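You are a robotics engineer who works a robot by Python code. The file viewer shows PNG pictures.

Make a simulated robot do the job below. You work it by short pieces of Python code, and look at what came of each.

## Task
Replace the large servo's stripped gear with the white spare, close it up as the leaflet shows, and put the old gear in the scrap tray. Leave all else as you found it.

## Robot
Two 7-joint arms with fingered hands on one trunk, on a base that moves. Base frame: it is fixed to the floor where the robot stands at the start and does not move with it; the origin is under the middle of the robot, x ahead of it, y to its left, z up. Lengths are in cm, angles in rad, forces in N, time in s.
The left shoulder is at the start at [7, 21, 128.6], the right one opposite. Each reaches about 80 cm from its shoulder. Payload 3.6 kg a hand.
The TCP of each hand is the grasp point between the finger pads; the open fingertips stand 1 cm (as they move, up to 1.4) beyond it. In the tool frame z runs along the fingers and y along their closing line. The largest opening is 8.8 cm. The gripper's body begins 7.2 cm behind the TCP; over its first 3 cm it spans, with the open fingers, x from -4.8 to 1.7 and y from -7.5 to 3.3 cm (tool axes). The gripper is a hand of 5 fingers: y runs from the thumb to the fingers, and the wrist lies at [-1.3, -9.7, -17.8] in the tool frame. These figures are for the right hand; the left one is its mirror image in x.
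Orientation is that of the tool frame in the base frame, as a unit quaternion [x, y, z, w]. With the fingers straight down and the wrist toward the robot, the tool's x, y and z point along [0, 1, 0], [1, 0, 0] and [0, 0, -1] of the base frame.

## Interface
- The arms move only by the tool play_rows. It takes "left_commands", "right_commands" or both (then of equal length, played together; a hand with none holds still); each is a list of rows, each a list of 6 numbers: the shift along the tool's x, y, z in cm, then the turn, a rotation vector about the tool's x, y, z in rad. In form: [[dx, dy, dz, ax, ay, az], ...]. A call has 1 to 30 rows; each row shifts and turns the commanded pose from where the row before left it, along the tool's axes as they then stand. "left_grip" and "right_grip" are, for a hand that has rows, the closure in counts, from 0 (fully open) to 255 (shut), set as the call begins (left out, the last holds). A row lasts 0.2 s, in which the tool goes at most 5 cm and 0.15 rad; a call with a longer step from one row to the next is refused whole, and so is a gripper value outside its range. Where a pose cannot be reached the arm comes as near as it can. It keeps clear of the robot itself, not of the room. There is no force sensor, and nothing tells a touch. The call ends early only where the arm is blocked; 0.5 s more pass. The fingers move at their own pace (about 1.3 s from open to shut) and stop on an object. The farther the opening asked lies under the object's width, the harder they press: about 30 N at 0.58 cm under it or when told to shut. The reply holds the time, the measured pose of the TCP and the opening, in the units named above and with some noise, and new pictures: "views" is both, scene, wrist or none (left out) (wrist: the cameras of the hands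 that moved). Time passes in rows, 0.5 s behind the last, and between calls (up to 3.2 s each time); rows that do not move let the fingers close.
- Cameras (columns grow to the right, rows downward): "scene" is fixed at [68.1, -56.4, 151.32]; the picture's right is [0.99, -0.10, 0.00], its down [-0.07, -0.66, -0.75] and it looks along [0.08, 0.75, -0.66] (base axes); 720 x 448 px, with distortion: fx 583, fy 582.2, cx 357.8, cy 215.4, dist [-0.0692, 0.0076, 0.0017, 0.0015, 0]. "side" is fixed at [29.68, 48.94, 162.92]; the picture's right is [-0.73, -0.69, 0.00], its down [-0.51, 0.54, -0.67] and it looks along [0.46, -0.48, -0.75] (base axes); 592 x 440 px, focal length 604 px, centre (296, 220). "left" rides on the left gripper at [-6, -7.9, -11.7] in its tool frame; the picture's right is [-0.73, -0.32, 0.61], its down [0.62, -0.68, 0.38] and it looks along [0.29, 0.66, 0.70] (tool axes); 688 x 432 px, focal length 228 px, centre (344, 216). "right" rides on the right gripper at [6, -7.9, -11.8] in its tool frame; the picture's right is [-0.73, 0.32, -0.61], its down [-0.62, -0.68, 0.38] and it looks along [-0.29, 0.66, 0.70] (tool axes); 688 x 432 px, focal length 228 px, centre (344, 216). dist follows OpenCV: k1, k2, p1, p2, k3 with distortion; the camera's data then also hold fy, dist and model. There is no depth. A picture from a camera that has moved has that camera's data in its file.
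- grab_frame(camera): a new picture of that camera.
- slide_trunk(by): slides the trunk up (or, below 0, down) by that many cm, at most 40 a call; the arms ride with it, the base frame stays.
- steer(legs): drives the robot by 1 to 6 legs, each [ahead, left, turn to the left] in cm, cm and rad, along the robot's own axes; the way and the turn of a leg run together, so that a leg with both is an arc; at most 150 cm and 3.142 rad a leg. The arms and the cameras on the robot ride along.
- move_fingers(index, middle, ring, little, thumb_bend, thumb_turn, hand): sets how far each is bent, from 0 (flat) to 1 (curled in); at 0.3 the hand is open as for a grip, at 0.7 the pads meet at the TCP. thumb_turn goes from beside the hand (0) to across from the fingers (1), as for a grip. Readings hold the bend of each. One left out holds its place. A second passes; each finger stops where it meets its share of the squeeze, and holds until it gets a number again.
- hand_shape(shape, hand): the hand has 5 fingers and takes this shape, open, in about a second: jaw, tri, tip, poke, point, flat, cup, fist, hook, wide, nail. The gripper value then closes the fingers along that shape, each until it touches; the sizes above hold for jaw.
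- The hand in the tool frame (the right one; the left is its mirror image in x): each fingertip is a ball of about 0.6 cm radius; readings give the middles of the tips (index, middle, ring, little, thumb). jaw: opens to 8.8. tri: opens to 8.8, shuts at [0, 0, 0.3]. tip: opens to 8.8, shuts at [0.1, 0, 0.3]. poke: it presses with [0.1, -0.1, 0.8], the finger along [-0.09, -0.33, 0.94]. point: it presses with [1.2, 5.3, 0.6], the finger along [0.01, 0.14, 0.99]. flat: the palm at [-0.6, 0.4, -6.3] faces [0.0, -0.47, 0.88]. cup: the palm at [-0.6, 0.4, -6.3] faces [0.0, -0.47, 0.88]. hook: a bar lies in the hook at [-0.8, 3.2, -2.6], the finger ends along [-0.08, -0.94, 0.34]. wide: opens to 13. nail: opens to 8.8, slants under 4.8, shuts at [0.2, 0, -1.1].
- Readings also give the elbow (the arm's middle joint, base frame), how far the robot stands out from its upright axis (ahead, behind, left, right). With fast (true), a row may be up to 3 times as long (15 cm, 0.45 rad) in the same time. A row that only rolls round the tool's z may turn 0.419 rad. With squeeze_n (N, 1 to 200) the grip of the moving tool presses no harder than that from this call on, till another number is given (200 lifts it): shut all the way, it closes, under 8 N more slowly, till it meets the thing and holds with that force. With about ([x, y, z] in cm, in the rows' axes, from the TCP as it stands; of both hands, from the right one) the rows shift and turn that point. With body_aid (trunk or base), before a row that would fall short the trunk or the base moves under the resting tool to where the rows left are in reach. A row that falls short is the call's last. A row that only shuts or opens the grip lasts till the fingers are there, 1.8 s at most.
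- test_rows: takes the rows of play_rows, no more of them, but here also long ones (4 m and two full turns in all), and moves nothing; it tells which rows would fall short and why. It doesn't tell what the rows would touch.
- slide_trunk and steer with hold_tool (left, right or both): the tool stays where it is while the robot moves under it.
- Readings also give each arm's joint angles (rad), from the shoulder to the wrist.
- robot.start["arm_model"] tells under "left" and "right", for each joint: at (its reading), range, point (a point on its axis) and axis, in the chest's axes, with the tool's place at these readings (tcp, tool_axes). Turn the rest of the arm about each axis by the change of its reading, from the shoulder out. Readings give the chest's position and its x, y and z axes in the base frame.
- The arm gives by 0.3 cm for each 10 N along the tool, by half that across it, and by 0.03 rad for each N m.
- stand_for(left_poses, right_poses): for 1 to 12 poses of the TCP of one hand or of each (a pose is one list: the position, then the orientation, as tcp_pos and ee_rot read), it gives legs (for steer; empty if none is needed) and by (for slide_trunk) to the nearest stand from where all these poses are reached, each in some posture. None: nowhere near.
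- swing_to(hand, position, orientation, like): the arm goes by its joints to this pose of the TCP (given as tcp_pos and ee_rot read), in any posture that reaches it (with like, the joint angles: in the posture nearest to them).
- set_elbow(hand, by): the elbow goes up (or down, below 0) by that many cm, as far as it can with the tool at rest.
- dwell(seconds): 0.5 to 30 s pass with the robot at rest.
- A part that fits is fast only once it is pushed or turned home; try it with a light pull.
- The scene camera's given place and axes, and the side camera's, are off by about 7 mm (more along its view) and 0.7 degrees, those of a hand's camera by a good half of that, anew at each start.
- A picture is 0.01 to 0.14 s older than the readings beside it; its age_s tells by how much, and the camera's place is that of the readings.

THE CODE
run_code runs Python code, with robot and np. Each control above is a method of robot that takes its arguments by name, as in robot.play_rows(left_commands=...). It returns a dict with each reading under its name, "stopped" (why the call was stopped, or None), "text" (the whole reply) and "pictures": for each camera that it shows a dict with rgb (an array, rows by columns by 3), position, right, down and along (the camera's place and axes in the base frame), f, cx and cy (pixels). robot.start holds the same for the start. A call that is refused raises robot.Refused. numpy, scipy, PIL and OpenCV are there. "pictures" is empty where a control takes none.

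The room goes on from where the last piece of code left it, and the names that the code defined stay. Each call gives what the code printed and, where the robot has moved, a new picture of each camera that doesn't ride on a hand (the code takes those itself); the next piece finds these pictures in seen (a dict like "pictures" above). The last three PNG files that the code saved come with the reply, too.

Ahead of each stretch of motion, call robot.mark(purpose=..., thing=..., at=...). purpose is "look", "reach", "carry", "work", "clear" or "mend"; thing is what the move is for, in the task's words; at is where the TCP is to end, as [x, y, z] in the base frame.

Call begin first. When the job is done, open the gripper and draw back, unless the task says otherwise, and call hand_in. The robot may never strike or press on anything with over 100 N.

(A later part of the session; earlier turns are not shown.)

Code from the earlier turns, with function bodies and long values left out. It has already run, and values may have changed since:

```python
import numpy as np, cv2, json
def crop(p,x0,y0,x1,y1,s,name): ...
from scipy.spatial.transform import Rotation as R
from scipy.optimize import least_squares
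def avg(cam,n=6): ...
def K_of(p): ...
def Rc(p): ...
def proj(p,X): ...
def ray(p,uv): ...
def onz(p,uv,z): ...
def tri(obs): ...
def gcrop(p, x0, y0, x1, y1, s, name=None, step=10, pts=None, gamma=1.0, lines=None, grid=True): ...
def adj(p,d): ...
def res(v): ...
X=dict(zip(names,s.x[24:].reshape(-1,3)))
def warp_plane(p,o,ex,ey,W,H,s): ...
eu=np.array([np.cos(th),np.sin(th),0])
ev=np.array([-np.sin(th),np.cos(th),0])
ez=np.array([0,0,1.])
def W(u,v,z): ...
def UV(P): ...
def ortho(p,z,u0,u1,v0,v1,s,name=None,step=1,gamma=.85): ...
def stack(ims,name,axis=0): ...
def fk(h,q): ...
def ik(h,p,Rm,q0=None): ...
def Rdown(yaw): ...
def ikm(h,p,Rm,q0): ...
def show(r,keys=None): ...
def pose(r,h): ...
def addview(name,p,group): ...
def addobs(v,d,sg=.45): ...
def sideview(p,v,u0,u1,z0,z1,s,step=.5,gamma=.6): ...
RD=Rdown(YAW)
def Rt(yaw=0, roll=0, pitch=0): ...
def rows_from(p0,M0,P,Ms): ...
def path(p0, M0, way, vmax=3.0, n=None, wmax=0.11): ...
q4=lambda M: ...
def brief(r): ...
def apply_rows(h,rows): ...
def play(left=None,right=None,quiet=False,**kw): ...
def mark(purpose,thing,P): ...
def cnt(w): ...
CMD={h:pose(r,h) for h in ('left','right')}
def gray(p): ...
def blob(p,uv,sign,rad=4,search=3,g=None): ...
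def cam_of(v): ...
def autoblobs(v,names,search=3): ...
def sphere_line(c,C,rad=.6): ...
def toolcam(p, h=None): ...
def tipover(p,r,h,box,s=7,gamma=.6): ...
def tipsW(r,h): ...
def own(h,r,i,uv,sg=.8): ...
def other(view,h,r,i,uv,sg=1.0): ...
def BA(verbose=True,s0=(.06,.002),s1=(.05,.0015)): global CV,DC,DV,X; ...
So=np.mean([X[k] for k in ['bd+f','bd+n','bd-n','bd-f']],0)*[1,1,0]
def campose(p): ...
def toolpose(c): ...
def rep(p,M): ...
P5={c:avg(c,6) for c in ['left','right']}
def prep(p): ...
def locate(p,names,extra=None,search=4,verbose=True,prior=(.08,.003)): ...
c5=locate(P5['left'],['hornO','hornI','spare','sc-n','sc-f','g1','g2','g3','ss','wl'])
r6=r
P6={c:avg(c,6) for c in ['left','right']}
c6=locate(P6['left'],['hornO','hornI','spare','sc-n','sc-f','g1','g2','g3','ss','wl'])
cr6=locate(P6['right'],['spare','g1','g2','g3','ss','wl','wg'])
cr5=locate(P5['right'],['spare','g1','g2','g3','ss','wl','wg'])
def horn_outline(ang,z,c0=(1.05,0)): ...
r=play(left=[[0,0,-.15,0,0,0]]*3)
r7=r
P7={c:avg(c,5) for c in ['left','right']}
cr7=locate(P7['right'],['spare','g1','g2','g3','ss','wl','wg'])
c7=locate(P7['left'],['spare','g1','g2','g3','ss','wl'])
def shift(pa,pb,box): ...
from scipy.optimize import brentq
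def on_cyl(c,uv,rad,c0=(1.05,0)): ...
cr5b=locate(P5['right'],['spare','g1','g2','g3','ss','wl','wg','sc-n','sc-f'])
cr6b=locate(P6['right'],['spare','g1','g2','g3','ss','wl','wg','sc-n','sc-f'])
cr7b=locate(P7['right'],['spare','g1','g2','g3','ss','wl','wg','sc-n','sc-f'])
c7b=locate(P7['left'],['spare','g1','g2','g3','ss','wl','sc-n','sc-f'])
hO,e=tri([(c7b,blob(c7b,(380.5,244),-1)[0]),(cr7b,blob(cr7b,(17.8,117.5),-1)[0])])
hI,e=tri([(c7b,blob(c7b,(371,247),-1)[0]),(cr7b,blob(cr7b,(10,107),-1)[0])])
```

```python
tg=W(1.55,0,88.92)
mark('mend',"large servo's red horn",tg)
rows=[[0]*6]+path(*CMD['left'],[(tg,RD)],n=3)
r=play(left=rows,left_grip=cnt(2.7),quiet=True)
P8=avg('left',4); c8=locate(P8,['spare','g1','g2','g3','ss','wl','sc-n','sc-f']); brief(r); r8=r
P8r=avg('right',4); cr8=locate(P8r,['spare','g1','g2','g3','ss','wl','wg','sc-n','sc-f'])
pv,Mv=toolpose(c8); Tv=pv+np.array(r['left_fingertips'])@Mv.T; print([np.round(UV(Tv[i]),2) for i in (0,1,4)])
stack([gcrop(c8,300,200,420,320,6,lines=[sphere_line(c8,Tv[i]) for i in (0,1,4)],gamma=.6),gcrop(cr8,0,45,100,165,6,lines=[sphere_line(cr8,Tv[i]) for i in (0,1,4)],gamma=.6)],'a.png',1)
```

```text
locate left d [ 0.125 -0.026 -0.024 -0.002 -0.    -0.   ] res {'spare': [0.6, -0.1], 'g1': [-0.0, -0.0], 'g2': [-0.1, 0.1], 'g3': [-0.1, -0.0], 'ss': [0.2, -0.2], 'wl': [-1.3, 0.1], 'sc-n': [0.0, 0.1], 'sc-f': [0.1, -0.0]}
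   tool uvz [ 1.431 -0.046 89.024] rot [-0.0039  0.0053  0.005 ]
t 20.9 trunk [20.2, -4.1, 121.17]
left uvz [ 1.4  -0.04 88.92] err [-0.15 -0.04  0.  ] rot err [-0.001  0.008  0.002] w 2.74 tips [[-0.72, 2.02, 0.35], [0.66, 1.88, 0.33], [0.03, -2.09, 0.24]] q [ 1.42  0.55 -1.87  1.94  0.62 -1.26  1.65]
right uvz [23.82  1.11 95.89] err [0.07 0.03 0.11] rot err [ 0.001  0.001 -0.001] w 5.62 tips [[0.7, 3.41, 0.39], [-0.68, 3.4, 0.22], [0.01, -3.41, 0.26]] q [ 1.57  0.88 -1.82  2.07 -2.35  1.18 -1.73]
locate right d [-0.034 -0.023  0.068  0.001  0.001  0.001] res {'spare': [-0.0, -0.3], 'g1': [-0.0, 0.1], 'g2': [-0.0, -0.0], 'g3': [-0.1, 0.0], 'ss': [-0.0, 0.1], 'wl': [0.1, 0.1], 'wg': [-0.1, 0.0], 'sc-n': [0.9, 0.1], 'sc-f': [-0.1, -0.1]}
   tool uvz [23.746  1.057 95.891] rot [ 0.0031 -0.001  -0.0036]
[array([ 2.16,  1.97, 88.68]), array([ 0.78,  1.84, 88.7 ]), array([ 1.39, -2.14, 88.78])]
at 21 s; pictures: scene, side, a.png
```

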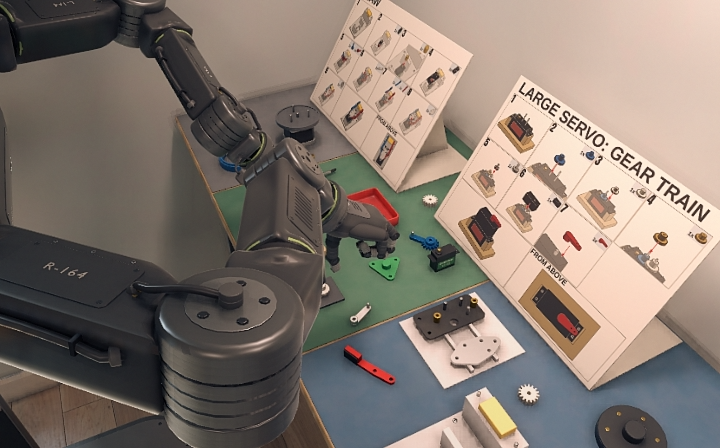

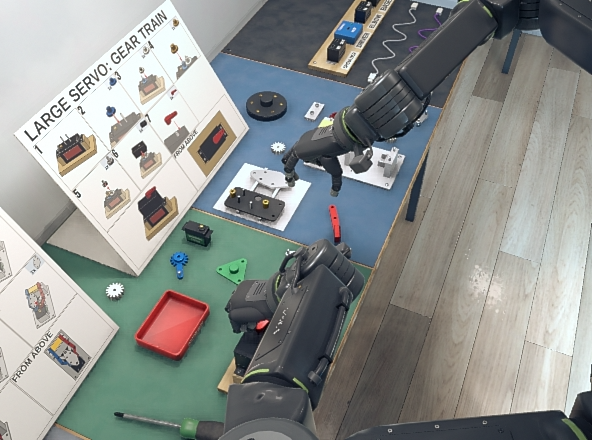

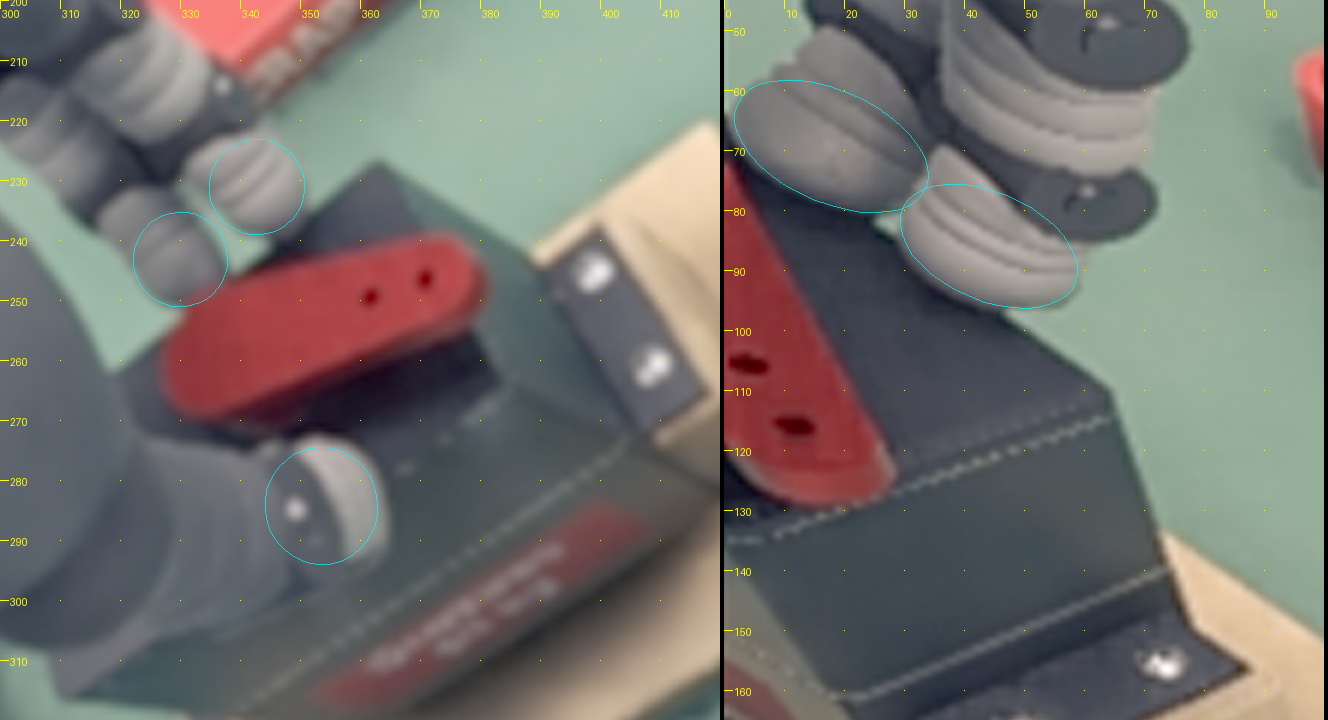

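```python
def hornholes(cl,al,bl,cr,ar,br):
    A=blob(cl,al,-1)[0];B=blob(cl,bl,-1)[0];a=blob(cr,ar,-1)[0];b=blob(cr,br,-1)[0]
    print('left px',A.round(2),B.round(2),'right px',a.round(2),b.round(2))
    print('cyl',on_cyl(cl,A,2.94),on_cyl(cl,B,2.24),on_cyl(cr,a,2.94),on_cyl(cr,b,2.24))
    print('tri',UV(tri([(cl,A),(cr,a)])[0]).round(2),UV(tri([(cl,B),(cr,b)])[0]).round(2))
hornholes(c8,(371,246.4),(361.7,249.3),cr8,(11.8,116),(4,105.6))
mark('reach',"large servo's red horn",CMD['left'][0])
r=play(left=[[0]*6],left_grip=255,squeeze_n=18); r9=r; print(r['left_bend'])
P9={c:avg(c,5) for c in ['left','right']}
LS=['spare','g1','g2','g3','ss','wl','sc-n','sc-f']
c9=locate(P9['left'],LS); cr9=locate(P9['right'],LS+['wg'])
pv,Mv=toolpose(c9); Tv=pv+np.array(r['left_fingertips'])@Mv.T; print([np.round(UV(Tv[i]),2) for i in (0,1,4)])
stack([gcrop(c9,300,200,420,320,6,lines=[sphere_line(c9,Tv[i]) for i in (0,1,4)],gamma=.6),gcrop(cr9,0,45,100,165,6,lines=[sphere_line(cr9,Tv[i]) for i in (0,1,4)],gamma=.6)],'a.png',1)
```

```text
left px [370.83 246.52] [361.7  249.53] right px [ 12.21 116.04] [  3.85 105.72]
cyl [-20.7   89.32] [-20.49  89.3 ] [-19.94  89.33] [-20.43  89.34]
tri [ 3.77 -0.99 89.26] [ 3.15 -0.79 89.33]
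t 22.2 trunk [20.14, -4.23, 121.19]
left uvz [ 1.37 -0.18 89.1 ] err [-0.18 -0.18  0.18] rot err [0.004 0.009 0.002] w 1.74 tips [[-0.69, 1.54, 0.22], [0.69, 0.97, 0.31], [0.05, -1.22, 0.2]] q [ 1.42  0.55 -1.87  1.94  0.63 -1.26  1.65]
right uvz [23.82  1.09 95.89] err [0.06 0.01 0.11] rot err [ 0.001  0.001 -0.001] w 5.62 tips [[0.7, 3.41, 0.39], [-0.68, 3.4, 0.22], [0.01, -3.41, 0.26]] q [ 1.57  0.87 -1.82  2.07 -2.35  1.18 -1.73]
[0.63, 0.66, 0.96, 0.97, 0.63, 1.0]
locate left d [ 0.029 -0.035  0.003 -0.003  0.001 -0.001] res {'spare': [0.8, 0.0], 'g1': [-0.0, -0.1], 'g2': [0.0, 0.0], 'g3': [0.0, -0.1], 'ss': [0.1, -0.1], 'wl': [-1.0, 0.1], 'sc-n': [0.0, 0.0], 'sc-f': [-0.1, -0.0]}
   tool uvz [ 1.427 -0.104 88.959] rot [-0.0019  0.0047  0.0044]
locate right d [-0.05  -0.006  0.087  0.     0.001 -0.   ] res {'spare': [-0.2, -0.1], 'g1': [-0.1, 0.0], 'g2': [-0.1, -0.0], 'g3': [-0.0, 0.1], 'ss': [0.1, 0.0], 'wl': [0.1, 0.1], 'sc-n': [0.1, 0.0], 'sc-f': [0.1, -0.1], 'wg': [-0.1, -0.1]}
   tool uvz [23.738  1.058 95.852] rot [ 0.0029 -0.0007 -0.0033]
[array([ 2.12,  1.43, 88.74]), array([ 0.74,  0.87, 88.65]), array([ 1.37, -1.32, 88.76])]
at 22 s; pictures: scene, side, a.png
```

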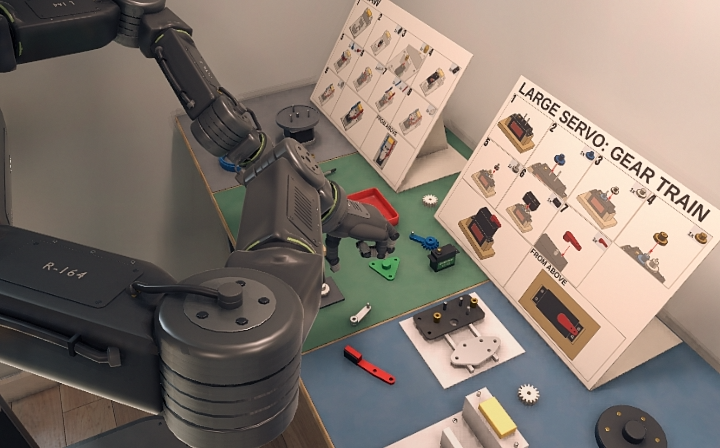

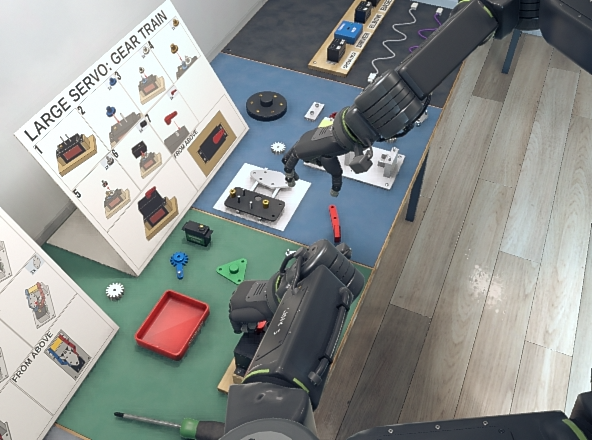

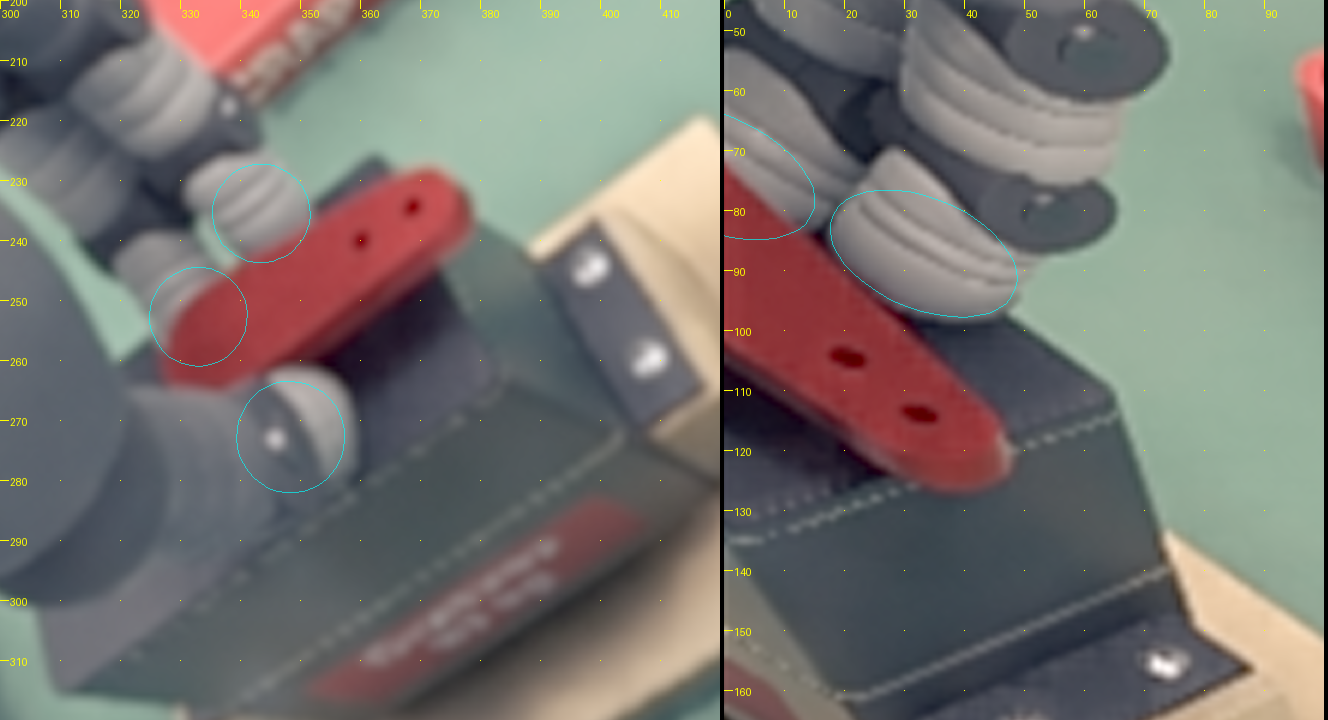

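```python
hornholes(c9,(368.7,234.3),(360,240),cr9,(32.5,114),(20.5,104.5))
mark('work',"large servo's red horn",CMD['left'][0]+.45*ez)
r=play(left=[[0,0,-.15,0,0,0]]*3); r10=r; print(r['left_bend'])
P10={c:avg(c,5) for c in ['left','right']}
c10=locate(P10['left'],LS); cr10=locate(P10['right'],LS+['wg'])
pv,Mv=toolpose(c10); Tv=pv+np.array(r['left_fingertips'])@Mv.T; print([np.round(UV(Tv[i]),2) for i in (0,1,4)])
stack([gcrop(c10,300,200,420,320,6,lines=[sphere_line(c10,Tv[i]) for i in (0,1,4)],gamma=.6),gcrop(cr10,0,45,100,165,6,lines=[sphere_line(cr10,Tv[i]) for i in (0,1,4)],gamma=.6)],'a.png',1)
```

```text
left px [368.7  234.34] [360.1  240.03] right px [ 32.73 114.  ] [ 20.61 104.62]
cyl [-2.39 89.07] [-2.33 89.12] [-3.89 89.21] [-3.85 89.24]
tri [ 4.03 -0.23 89.25] [ 3.33 -0.18 89.28]
t 23.5 trunk [20.19, -4.21, 121.19]
left uvz [ 1.46 -0.12 89.24] err [-0.09 -0.12 -0.13] rot err [0.    0.007 0.002] w 1.25 tips [[-0.66, 1.0, 0.23], [0.69, 0.97, 0.31], [-0.2, -0.91, 0.19]] q [ 1.43  0.55 -1.86  1.94  0.63 -1.27  1.65]
right uvz [23.81  1.13 95.88] err [0.05 0.05 0.1 ] rot err [ 0.001  0.001 -0.001] w 5.62 tips [[0.7, 3.41, 0.39], [-0.68, 3.4, 0.22], [0.01, -3.41, 0.26]] q [ 1.57  0.88 -1.82  2.07 -2.35  1.18 -1.73]
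[0.69, 0.66, 1.0, 1.0, 0.65, 1.0]
locate left d [ 0.101 -0.066  0.003 -0.002 -0.001  0.002] res {'spare': [0.9, -0.0], 'g1': [0.1, 0.0], 'g2': [0.0, 0.0], 'g3': [-0.2, 0.1], 'ss': [0.5, -0.3], 'wl': [-0.4, -0.0], 'sc-n': [0.1, -0.0], 'sc-f': [-0.0, 0.1]}
   tool uvz [ 1.416 -0.027 89.287] rot [-0.0034  0.0045  0.0044]
locate right d [-0.017 -0.02   0.06   0.001  0.001  0.   ] res {'spare': [0.0, -0.2], 'g1': [-0.0, 0.0], 'g2': [-0.1, -0.1], 'g3': [-0.0, 0.0], 'ss': [-0.0, 0.2], 'wl': [0.1, 0.3], 'sc-n': [0.2, 0.0], 'sc-f': [-0.1, -0.1], 'wg': [-0.1, 0.0]}
   tool uvz [23.74   1.063 95.89 ] rot [ 0.0036 -0.0006 -0.0032]
[array([ 2.08,  0.97, 89.06]), array([ 0.73,  0.95, 88.98]), array([ 1.61, -0.94, 89.09])]
at 24 s; pictures: scene, side, a.png
```

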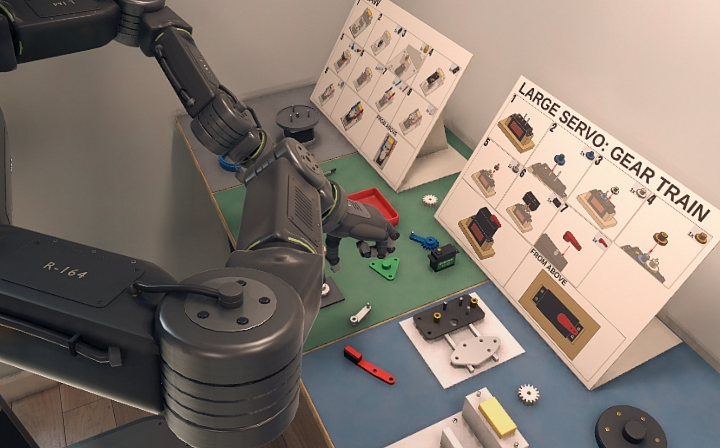

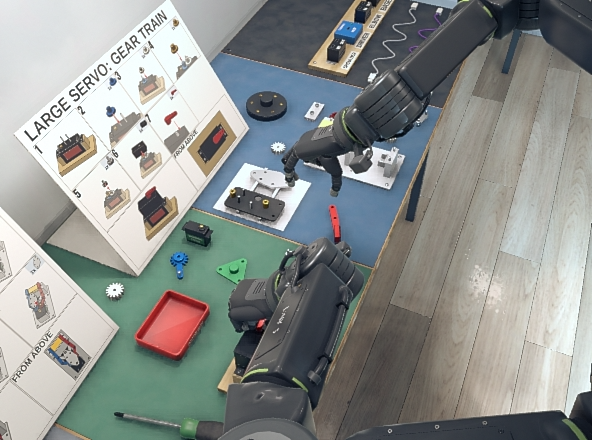

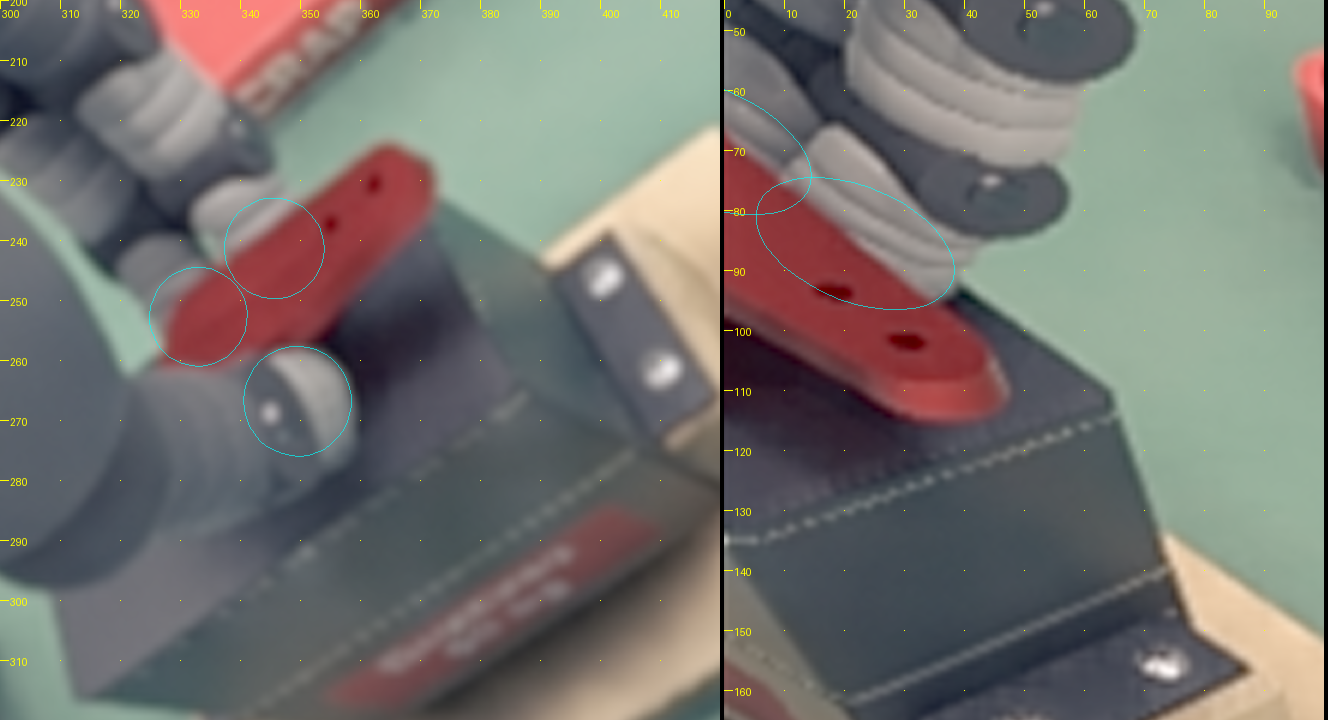

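```python
hornholes(c10,(362.3,230.5),(355,237),cr10,(30.3,101.8),(18.3,93.7))
def horn_local(z=0):
    t=np.linspace(np.pi/2-.085,3*np.pi/2+.085,24); A=np.c_[.76*np.cos(t),.76*np.sin(t)]
    t=np.linspace(-np.pi/2+.085,np.pi/2-.085,14); B=np.c_[3.0+.5*np.cos(t),.5*np.sin(t)]
    Q=np.r_[A,B,A[:1]]; return np.c_[Q,np.full(len(Q),z)]
B3=np.array([eu,ev,ez]).T
def place(L,par): return So+(L@R.from_rotvec(par[3:6]).as_matrix().T+par[:3])@B3.T
def circ(rad,z,n=40):
    t=np.linspace(0,2*np.pi,n); return np.c_[rad*np.cos(t),rad*np.sin(t),np.full(n,z)]
def horn_lines(c,par): return [proj(c,place(L,par)) for L in (horn_local(0),horn_local(-.5),circ(.76,-1.15))]
stack([gcrop(c9,315,210,385,280,10,gamma=.6),gcrop(c10,315,210,385,280,10,gamma=.6)],'a.png',1)
stack([gcrop(cr9,0,60,70,135,10,gamma=.6),gcrop(cr10,0,60,70,135,10,gamma=.6)],'b.png',1)
```

```text
Traceback (most recent call last):
  File "code36", line 2, in <module>
    hornholes(c10,(362.3,230.5),(355,237),cr10,(30.3,101.8),(18.3,93.7))
    ~~~~~~~~~^^^^^^^^^^^^^^^^^^^^^^^^^^^^^^^^^^^^^^^^^^^^^^^^^^^^^^^^^^^
  File "code34", line 3, in hornholes
    A=blob(cl,al,-1)[0];B=blob(cl,bl,-1)[0];a=blob(cr,ar,-1)[0];b=blob(cr,br,-1)[0]
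      ~~~~~~~~~~~~~~^^^
TypeError: 'NoneType' object is not subscriptable
at 24 s; pictures: none, as the robot has not moved
```

```python
print(UV(tri([(c10,(362.3,230.5)),(cr10,(30.3,101.8))])[0]),UV(tri([(c10,(355,237)),(cr10,(18.3,93.7))])[0]))
def horn_local(z=0):
    t=np.linspace(np.pi/2-.085,3*np.pi/2+.085,24); A=np.c_[.76*np.cos(t),.76*np.sin(t)]
    t=np.linspace(-np.pi/2+.085,np.pi/2-.085,14); B=np.c_[3.0+.5*np.cos(t),.5*np.sin(t)]
    Q=np.r_[A,B,A[:1]]; return np.c_[Q,np.full(len(Q),z)]
B3=np.array([eu,ev,ez]).T
def place(L,par): return So+(np.atleast_2d(L)@R.from_rotvec(par[3:6]).as_matrix().T+par[:3])@B3.T
def circ(rad,z,n=40):
    t=np.linspace(0,2*np.pi,n); return np.c_[rad*np.cos(t),rad*np.sin(t),np.full(n,z)]
def horn_lines(c,par): return [proj(c,place(L,par)) for L in (horn_local(0),horn_local(-.5),circ(.76,-1.15))]
p9=np.array([1.05,0,89.2,0,0,-.06])
stack([gcrop(c9,315,210,385,280,10,gamma=.6,lines=horn_lines(c9,p9)),gcrop(c10,315,210,385,280,10,gamma=.6)],'a.png',1)
stack([gcrop(cr9,0,60,70,135,10,gamma=.6,lines=horn_lines(cr9,p9)),gcrop(cr10,0,60,70,135,10,gamma=.6)],'b.png',1)
```

```text
[ 3.9579641  -0.03488503 90.15250641] [ 3.27991993 -0.00858412 90.07000612]
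at 24 s; pictures: a.png, b.png
```

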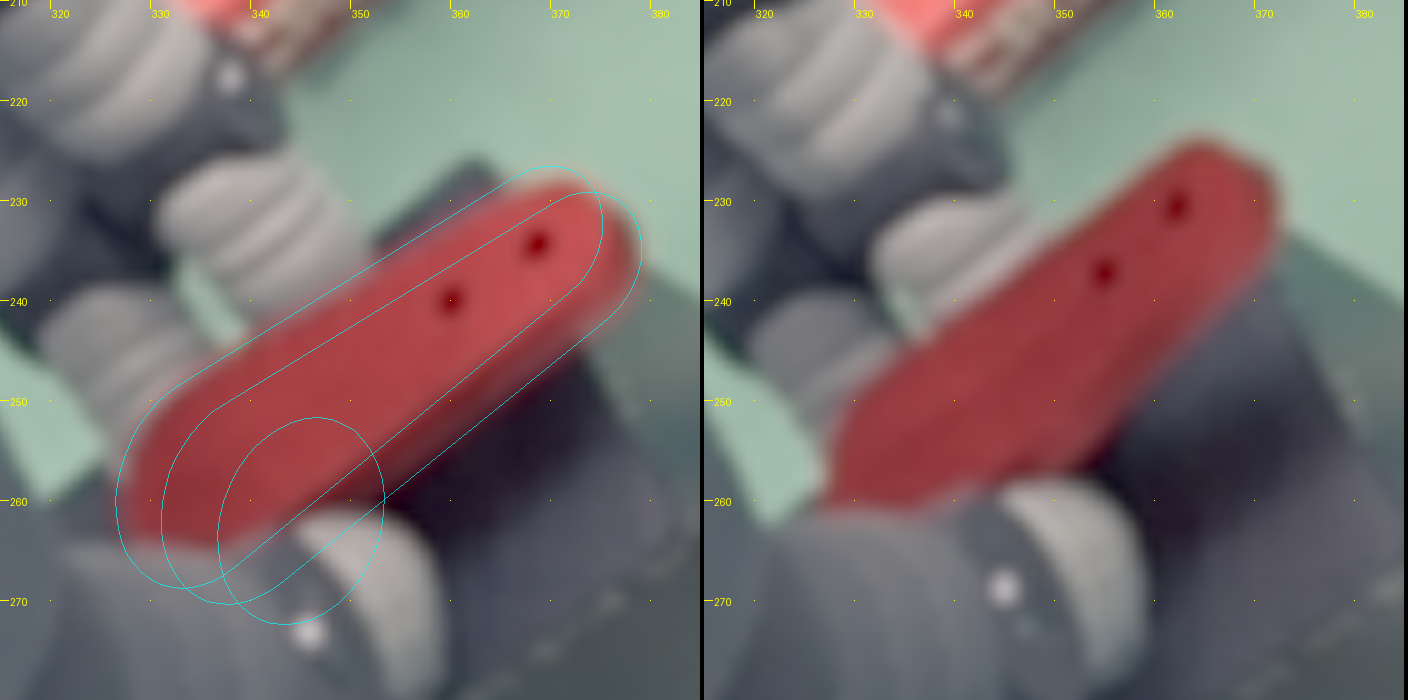

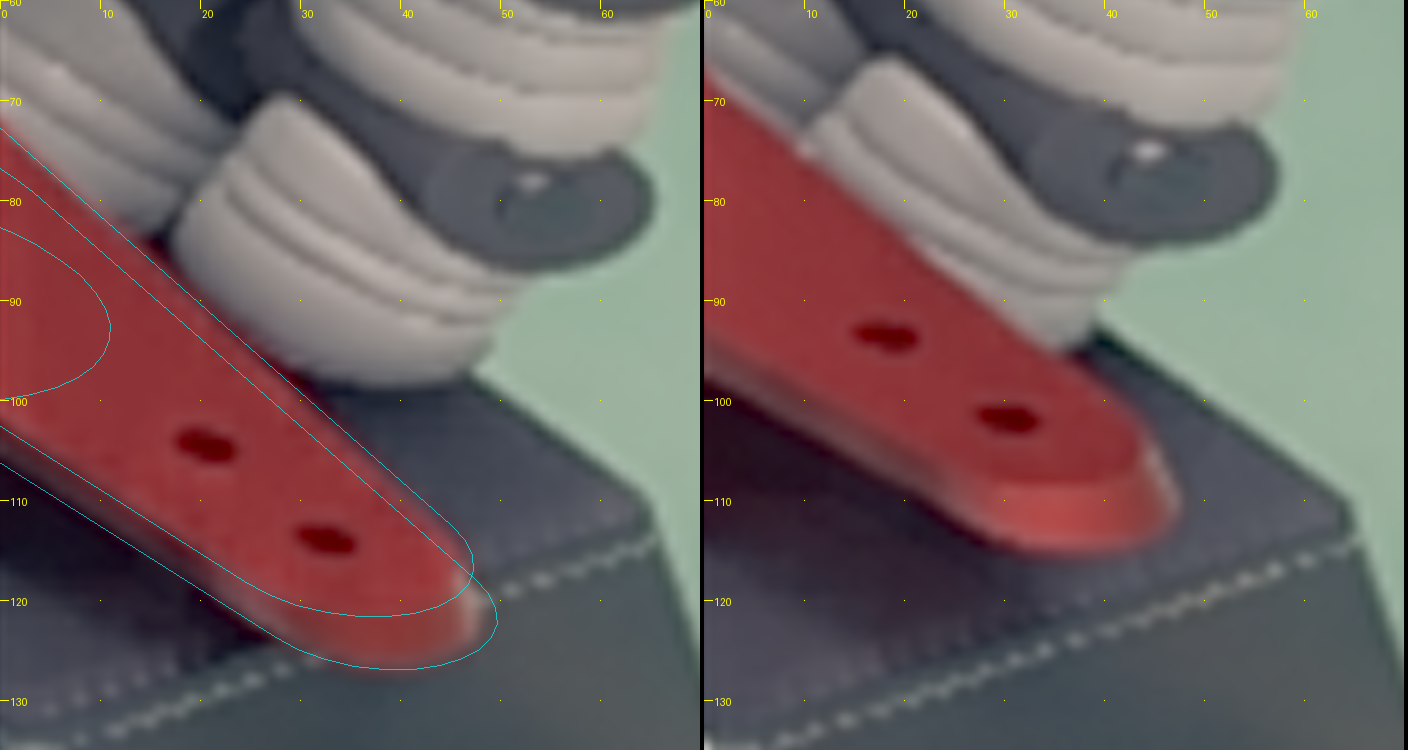

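```python
mark('carry',"large servo's red horn",CMD['left'][0]+2.2*ez)
r=play(left=[[0,0,-d,0,0,0] for d in (.2,.3,.4,.6,.7)]); r11=r; print(r['left_bend'])
P11={c:avg(c,6) for c in ['left','right']}
c11=locate(P11['left'],LS); cr11=locate(P11['right'],LS+['wg'])
stack([gcrop(c11,305,205,405,325,7,gamma=.6),gcrop(cr11,0,15,100,135,7,gamma=.6)],'a.png',1)
```

```text
t 25.2 trunk [20.31, -4.15, 121.41]
left uvz [ 1.35 -0.05 91.61] err [-0.2  -0.05  0.04] rot err [0.    0.007 0.003] w 0.95 tips [[-0.73, 0.78, 0.1], [0.25, 0.96, 0.44], [0.14, -0.98, 0.14]] q [ 1.51  0.55 -1.9   1.97  0.69 -1.26  1.67]
right uvz [23.83  1.12 95.86] err [0.07 0.04 0.08] rot err [ 0.001  0.001 -0.001] w 5.62 tips [[0.7, 3.41, 0.39], [-0.68, 3.4, 0.22], [0.01, -3.41, 0.26]] q [ 1.57  0.87 -1.83  2.07 -2.36  1.18 -1.72]
[0.7, 0.65, 1.0, 1.0, 0.66, 1.0]
locate left d [-0.009 -0.008 -0.016 -0.002  0.    -0.   ] res {'spare': [0.3, 0.2], 'g1': [0.1, -0.0], 'g2': [-0.1, 0.1], 'g3': [0.0, -0.1], 'ss': [0.1, -0.1], 'wl': [-0.3, -0.1], 'sc-n': [-0.1, 0.1], 'sc-f': [0.0, -0.1]}
   tool uvz [ 1.504  0.016 91.546] rot [-0.003   0.007   0.0031]
locate right d [-0.032 -0.019  0.071  0.001  0.001  0.   ] res {'spare': [-0.0, -0.1], 'g1': [-0.1, 0.0], 'g2': [-0.2, 0.0], 'g3': [-0.0, 0.0], 'ss': [-0.0, -0.1], 'wl': [0.1, 0.2], 'sc-n': [0.1, 0.0], 'sc-f': [0.1, -0.1], 'wg': [-0.0, 0.0]}
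   tool uvz [23.749  1.073 95.855] rot [ 0.0036 -0.001  -0.0034]
at 25 s; pictures: scene, side, a.png
```

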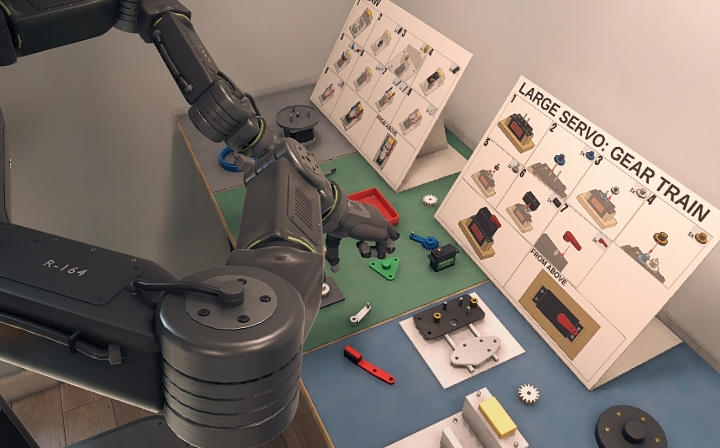

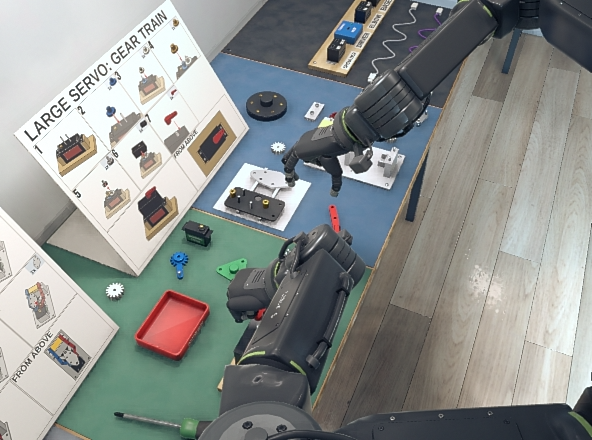

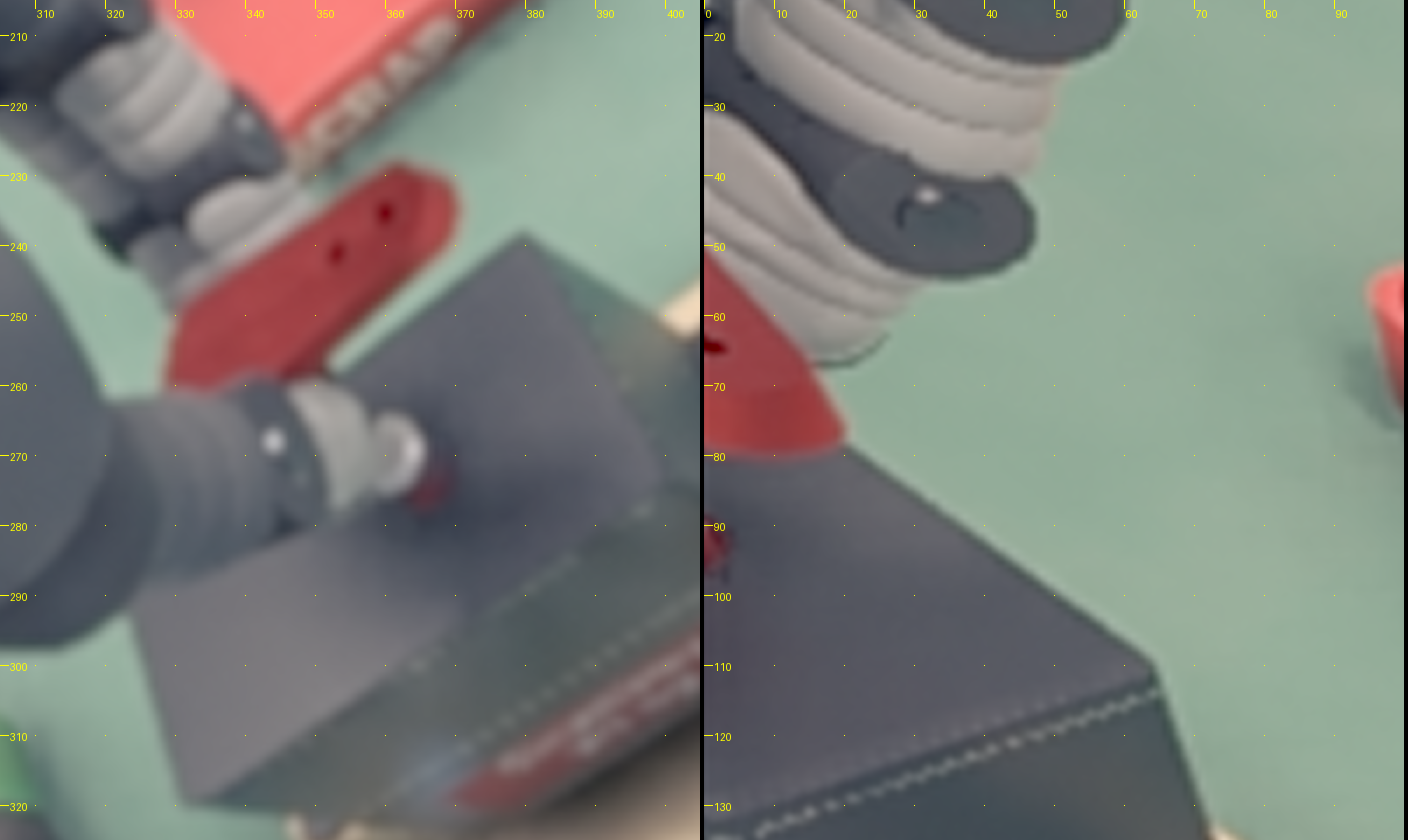

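```python
def enh(p,box,s,lo,hi,ch=None,**kw):
    q=dict(p); im=p['rgbf']
    if ch is not None: im=np.repeat((im@np.array(ch,np.float32))[...,None],3,2)
    q['rgbf']=np.clip((im-lo)/(hi-lo),0,1)*255
    return gcrop(q,*box,s,**kw)
P11b=avg('left',24); c11['rgbf']=P11b['rgbf']
stack([enh(c11,(320,220,380,285),12,0,200,step=5),enh(c11,(320,220,380,285),12,30,150,ch=[1,0,0],step=5)],'a.png',1)
stack([enh(cr11,(0,40,40,105),12,0,200,step=5),enh(cr11,(0,40,40,105),12,40,170,ch=[1,0,0],step=5)],'b.png',1)
```

```text
at 25 s; pictures: a.png, b.png
```

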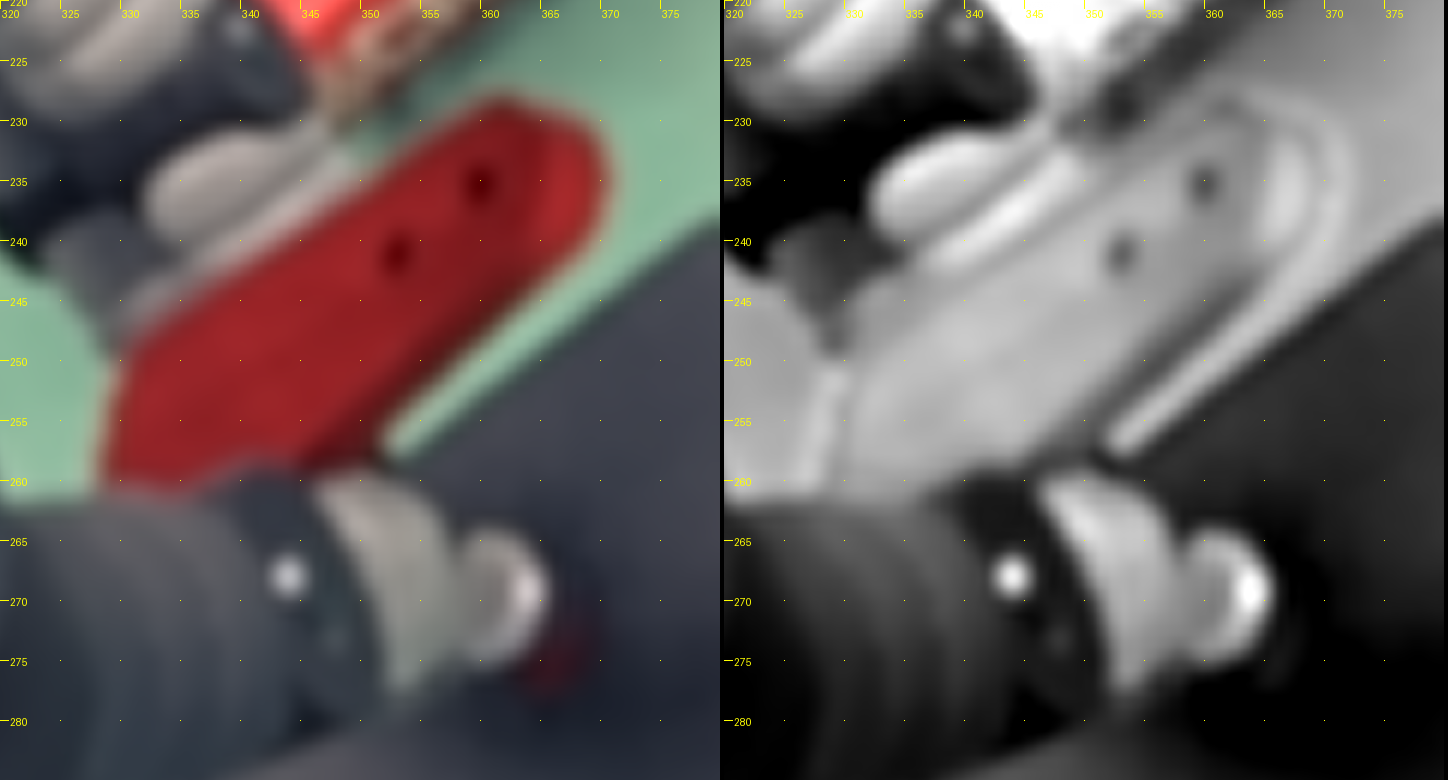

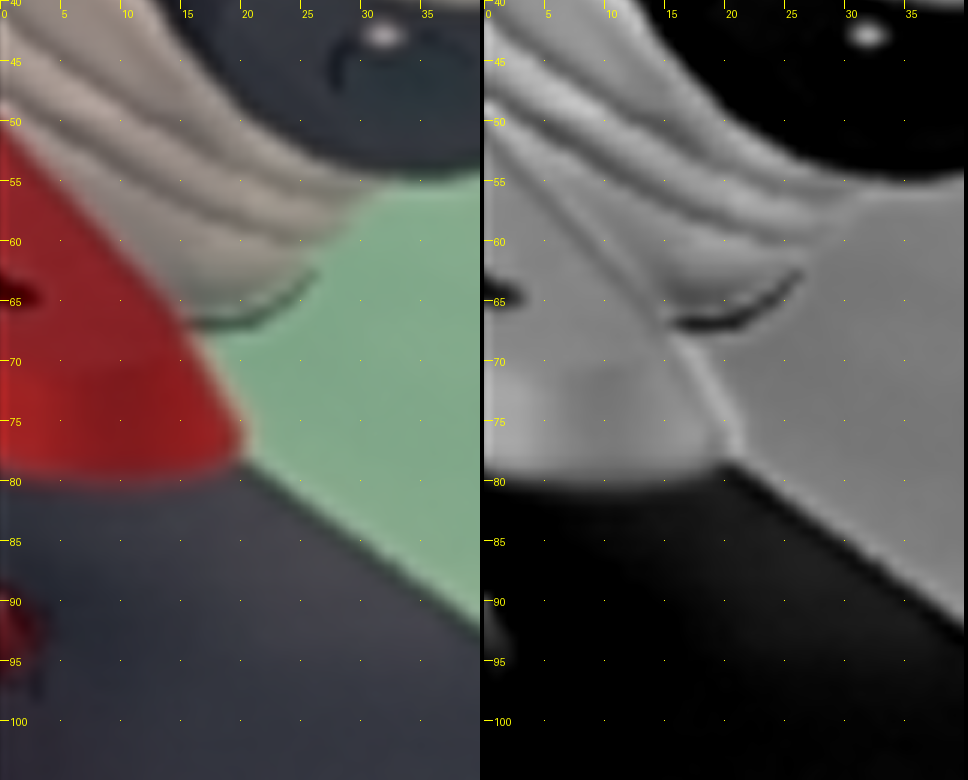

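```python
def hull_dist(poly,pts):
    H=cv2.convexHull(poly.astype(np.float32)); 
    return np.array([-cv2.pointPolygonTest(H,(float(a),float(b)),True) for a,b in pts])
def poly_dist(poly,pts):
    from scipy.spatial import ConvexHull
    H=ConvexHull(poly); E=H.equations; return (np.array(pts)@E[:,:2].T+E[:,2]).max(1)
def horn_local(z=0,rh=.74,rt=.47,L=3.0):
    a=np.arcsin((rh-rt)/L)
    t=np.linspace(np.pi/2-a,3*np.pi/2+a,40); A=np.c_[rh*np.cos(t),rh*np.sin(t)]
    t=np.linspace(-np.pi/2+a,np.pi/2-a,30); B=np.c_[L+rt*np.cos(t),rt*np.sin(t)]
    Q=np.r_[A,B,A[:1]]; return np.c_[Q,np.full(len(Q),z)]
HH=np.array([[2.94,0,0],[2.24,0,0]])
def fit_horn(data,par0):
    def f(par):
        r=[]
        for c,sil,top,holes in data:
            T=proj(c,place(horn_local(0),par)); Bm=proj(c,place(horn_local(-.5),par))
            if sil: r.append(poly_dist(np.r_[T,Bm],sil)/.4)
            if top: r.append(poly_dist(T,top)/.6)
            for i,uv,sg in holes: r.append((proj(c,place(HH[i],par))[0]-uv)/sg)
        return np.concatenate(r)
    s=least_squares(f,par0,loss='soft_l1',x_scale=[1,1,1,.3,.3,.3]); sd=np.sqrt(np.diag(np.linalg.inv(s.jac.T@s.jac)))
    print('horn',s.x[:3].round(2),'deg',np.degrees(s.x[3:]).round(1),'sd',sd[:3].round(2),np.degrees(sd[3:]).round(1),'rms',np.sqrt((s.fun**2).mean()).round(2)); return s.x
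silL=[(328.3,259.2),(329.3,253.3),(330.8,249.2),(336.7,244.2),(345,238.5),(353.3,232.9),(360,228.5),(362.5,228.1),(367.5,230),(370.4,233.3),(370.4,237.5),(367.5,242.1),(360,248.2),(352.5,255)]
topL=[(347.5,256.7),(355.8,247.9),(363.3,239.6),(365.2,234.2)]
silR=[(0,51.25),(7.5,58.5),(13.3,64.2),(17.9,70.4),(20.3,75.8),(16.7,79.5),(9.2,80.5),(0,79.3)]
p11=fit_horn([(c11,silL,topL,[(0,(360,235.4),.25),(1,(353.1,241.2),.25)]),(cr11,silR,[(8.3,71)],[(0,(-1,64.2),1.)])],np.array([1.05,0,92,0,-.2,0]))
stack([enh(c11,(320,220,380,285),12,0,200,step=5,lines=horn_lines(c11,p11)),enh(cr11,(0,40,40,105),12,0,200,step=5,lines=horn_lines(cr11,p11))],'a.png',1)
pv,Mv=toolpose(c11); Tv=pv+np.array(r11['left_fingertips'])@Mv.T; print([np.round(UV(Tv[i]),2) for i in (0,1,4)])
Rh=R.from_rotvec(p11[3:]).as_matrix(); print('tips in horn frame',[np.round(Rh.T@(UV(Tv[i])-p11[:3]),2) for i in (0,1,4)])
```

```text
horn [ 1.12  0.17 91.88] deg [ -3.  -17.4 -12.7] sd [0.02 0.06 0.04] [1.9 0.7 1.1] rms 1.57
[array([ 2.24,  0.79, 91.44]), array([ 1.25,  0.98, 91.11]), array([ 1.36, -0.96, 91.4 ])]
tips in horn frame [array([ 0.77,  0.87, -0.69]), array([-0.28,  0.83, -0.71]), array([ 0.31, -1.04, -0.62])]
at 25 s; pictures: a.png
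```

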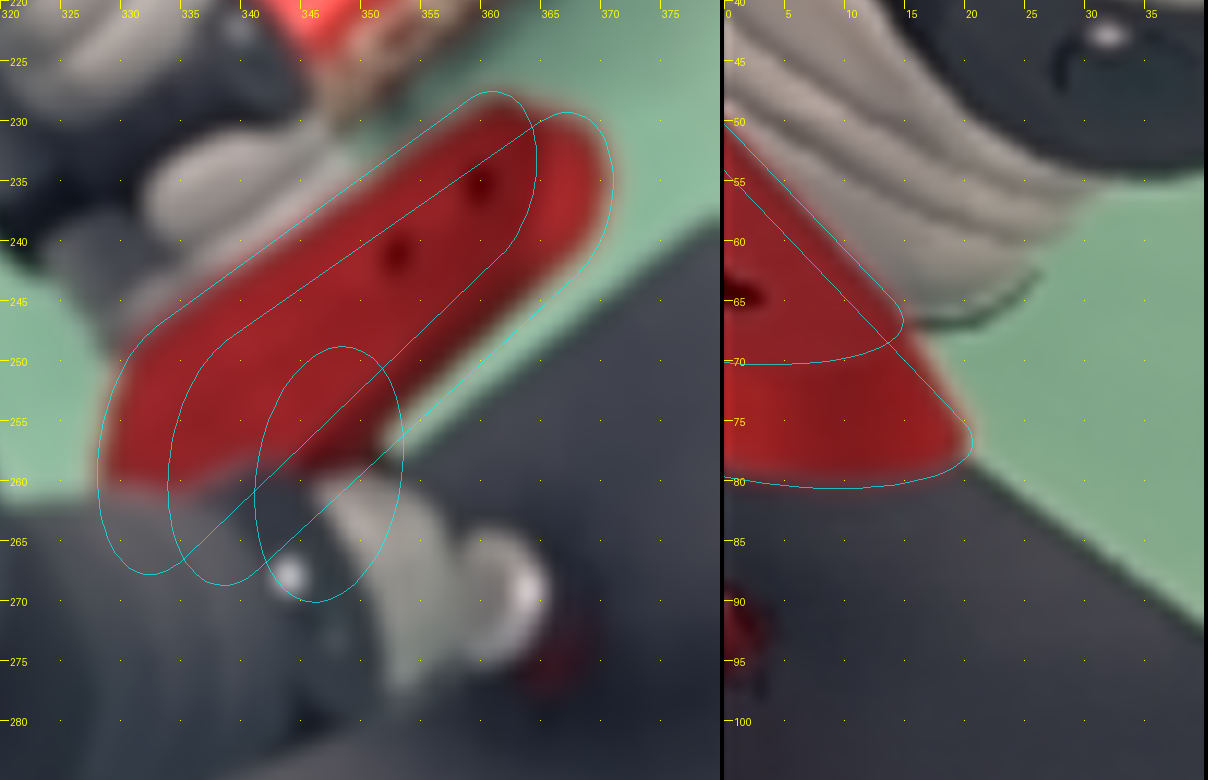

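```python
def Tm(p,M): T=np.eye(4);T[:3,:3]=M;T[:3,3]=p;return T
def Tpar(par): return Tm(So+B3@par[:3],B3@R.from_rotvec(par[3:6]).as_matrix())
H_in_hand=np.linalg.inv(Tm(pv,Mv))@Tpar(p11)
for z in (91.5,89.2):
    Tt=Tpar(np.array([1.05,0,z,0,0,0]))@np.linalg.inv(H_in_hand); print(rep(Tt[:3,3],Tt[:3,:3]))
    rows=path(*CMD['left'],[(Tt[:3,3],Tt[:3,:3])]); print(robot.test_rows(left_commands=rows)['text'])
    q,e,mg=ikm('left',np.array(r11['chest axes'])@(Tt[:3,3]-r11['chest position']),np.array(r11['chest axes'])@Tt[:3,:3],np.array(r11['left_joint angles'])); print(q.round(2),e,mg)
```

```text
uvz [ 1.335 -0.056 91.055] rot [-0.0537  0.3103 -0.2179]
every row is in reach
left fingertips at the last pose, as now bent (base frame): [[66.0, 19.0, 90.8], [65.6, 20.0, 90.8], [64.1, 19.0, 96.9], [63.5, 19.5, 97.5], [64.1, 18.7, 90.8]]
[ 1.89  0.02 -2.41  1.81  1.09 -1.26  2.07] 0.00048774263055118494 0.15456690244762727
uvz [ 1.335 -0.056 88.755] rot [-0.0537  0.3103 -0.2179]
every row is in reach
left fingertips at the last pose, as now bent (base frame): [[66.0, 19.0, 88.5], [65.6, 20.0, 88.5], [64.1, 19.0, 94.6], [63.4, 19.5, 95.2], [64.1, 18.7, 88.5]]
[ 1.82  0.02 -2.41  1.77  1.04 -1.27  2.08] 0.0005480589955115852 0.1426817262284965
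at 25 s; pictures: scene, side
```

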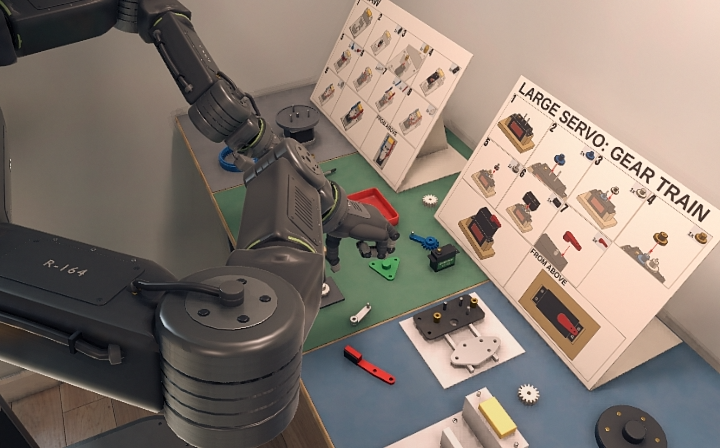

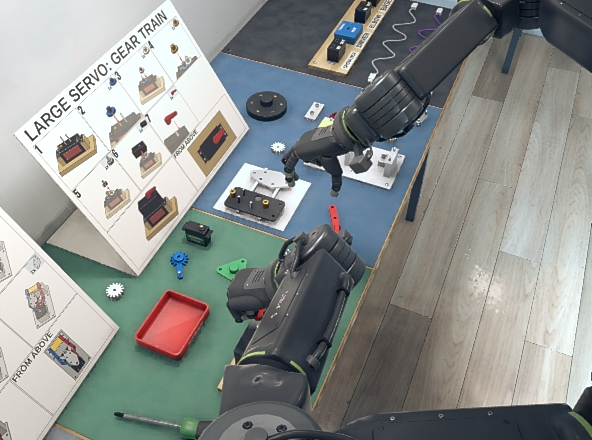

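```python
RL=Rt(yaw=-.87)
wl_=[(W(-4,3,92.3),Rt(yaw=-.3)),(W(-12.5,9.5,88.5),RL)]
rl=path(*CMD['left'],wl_,n=12)+[[0]*6]*3
rr_=[[0]*6]*2+path(*CMD['right'],[(W(4,0,93),RD),(W(0,0,90.8),RD)],n=13)
t=robot.test_rows(left_commands=rl,right_commands=rr_); print(t['text'])
if t['text'].startswith('every'):
    mark('reach',"large servo's cover",W(0,0,87.3))
    r=play(rl,rr_); r12=r; print(r['stands out'],UV(r['left_elbow']))
    P12={c:avg(c,8) for c in ['left','right']}
    gcrop(P12['right'],0,0,688,432,2,'a.png',step=50); gcrop(P12['left'],0,0,688,432,2,'b.png',step=50)
```

```text
every row is in reach
left fingertips at the last pose, as now bent (base frame): [[69.7, 34.3, 88.5], [70.3, 35.1, 88.2], [70.1, 37.3, 94.1], [70.5, 38.3, 94.5], [68.5, 35.9, 88.4]]
right fingertips at the last pose, as now bent (base frame): [[67.9, 22.2, 90.6], [68.4, 20.8, 90.7], [65.1, 18.2, 95.6], [65.3, 17.2, 96.2], [61.7, 19.2, 90.7]]
t 29.5 trunk [20.24, -3.95, 121.31]
left uvz [-12.7    9.39  88.62] err [-0.2  -0.11  0.12] rot err [0.004 0.005 0.002] w 1.08 tips [[-0.73, 0.78, 0.1], [0.86, 1.03, 0.27], [0.21, -0.94, 0.05]] q [ 1.48  0.78 -1.91  1.36  1.91 -0.56 -0.51]
right uvz [ 0.1   0.39 91.  ] err [0.1  0.39 0.2 ] rot err [0.003 0.    0.007] w 5.62 tips [[0.7, 3.41, 0.39], [-0.68, 3.4, 0.22], [0.01, -3.41, 0.26]] q [ 1.62  0.04 -2.03  1.63 -2.24  1.21 -1.28]
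[65.3, 26.7, 48.1, 27.5] [-32.88042665 -20.29868643 118.14      ]
at 30 s; pictures: scene, side, a.png, b.png
```

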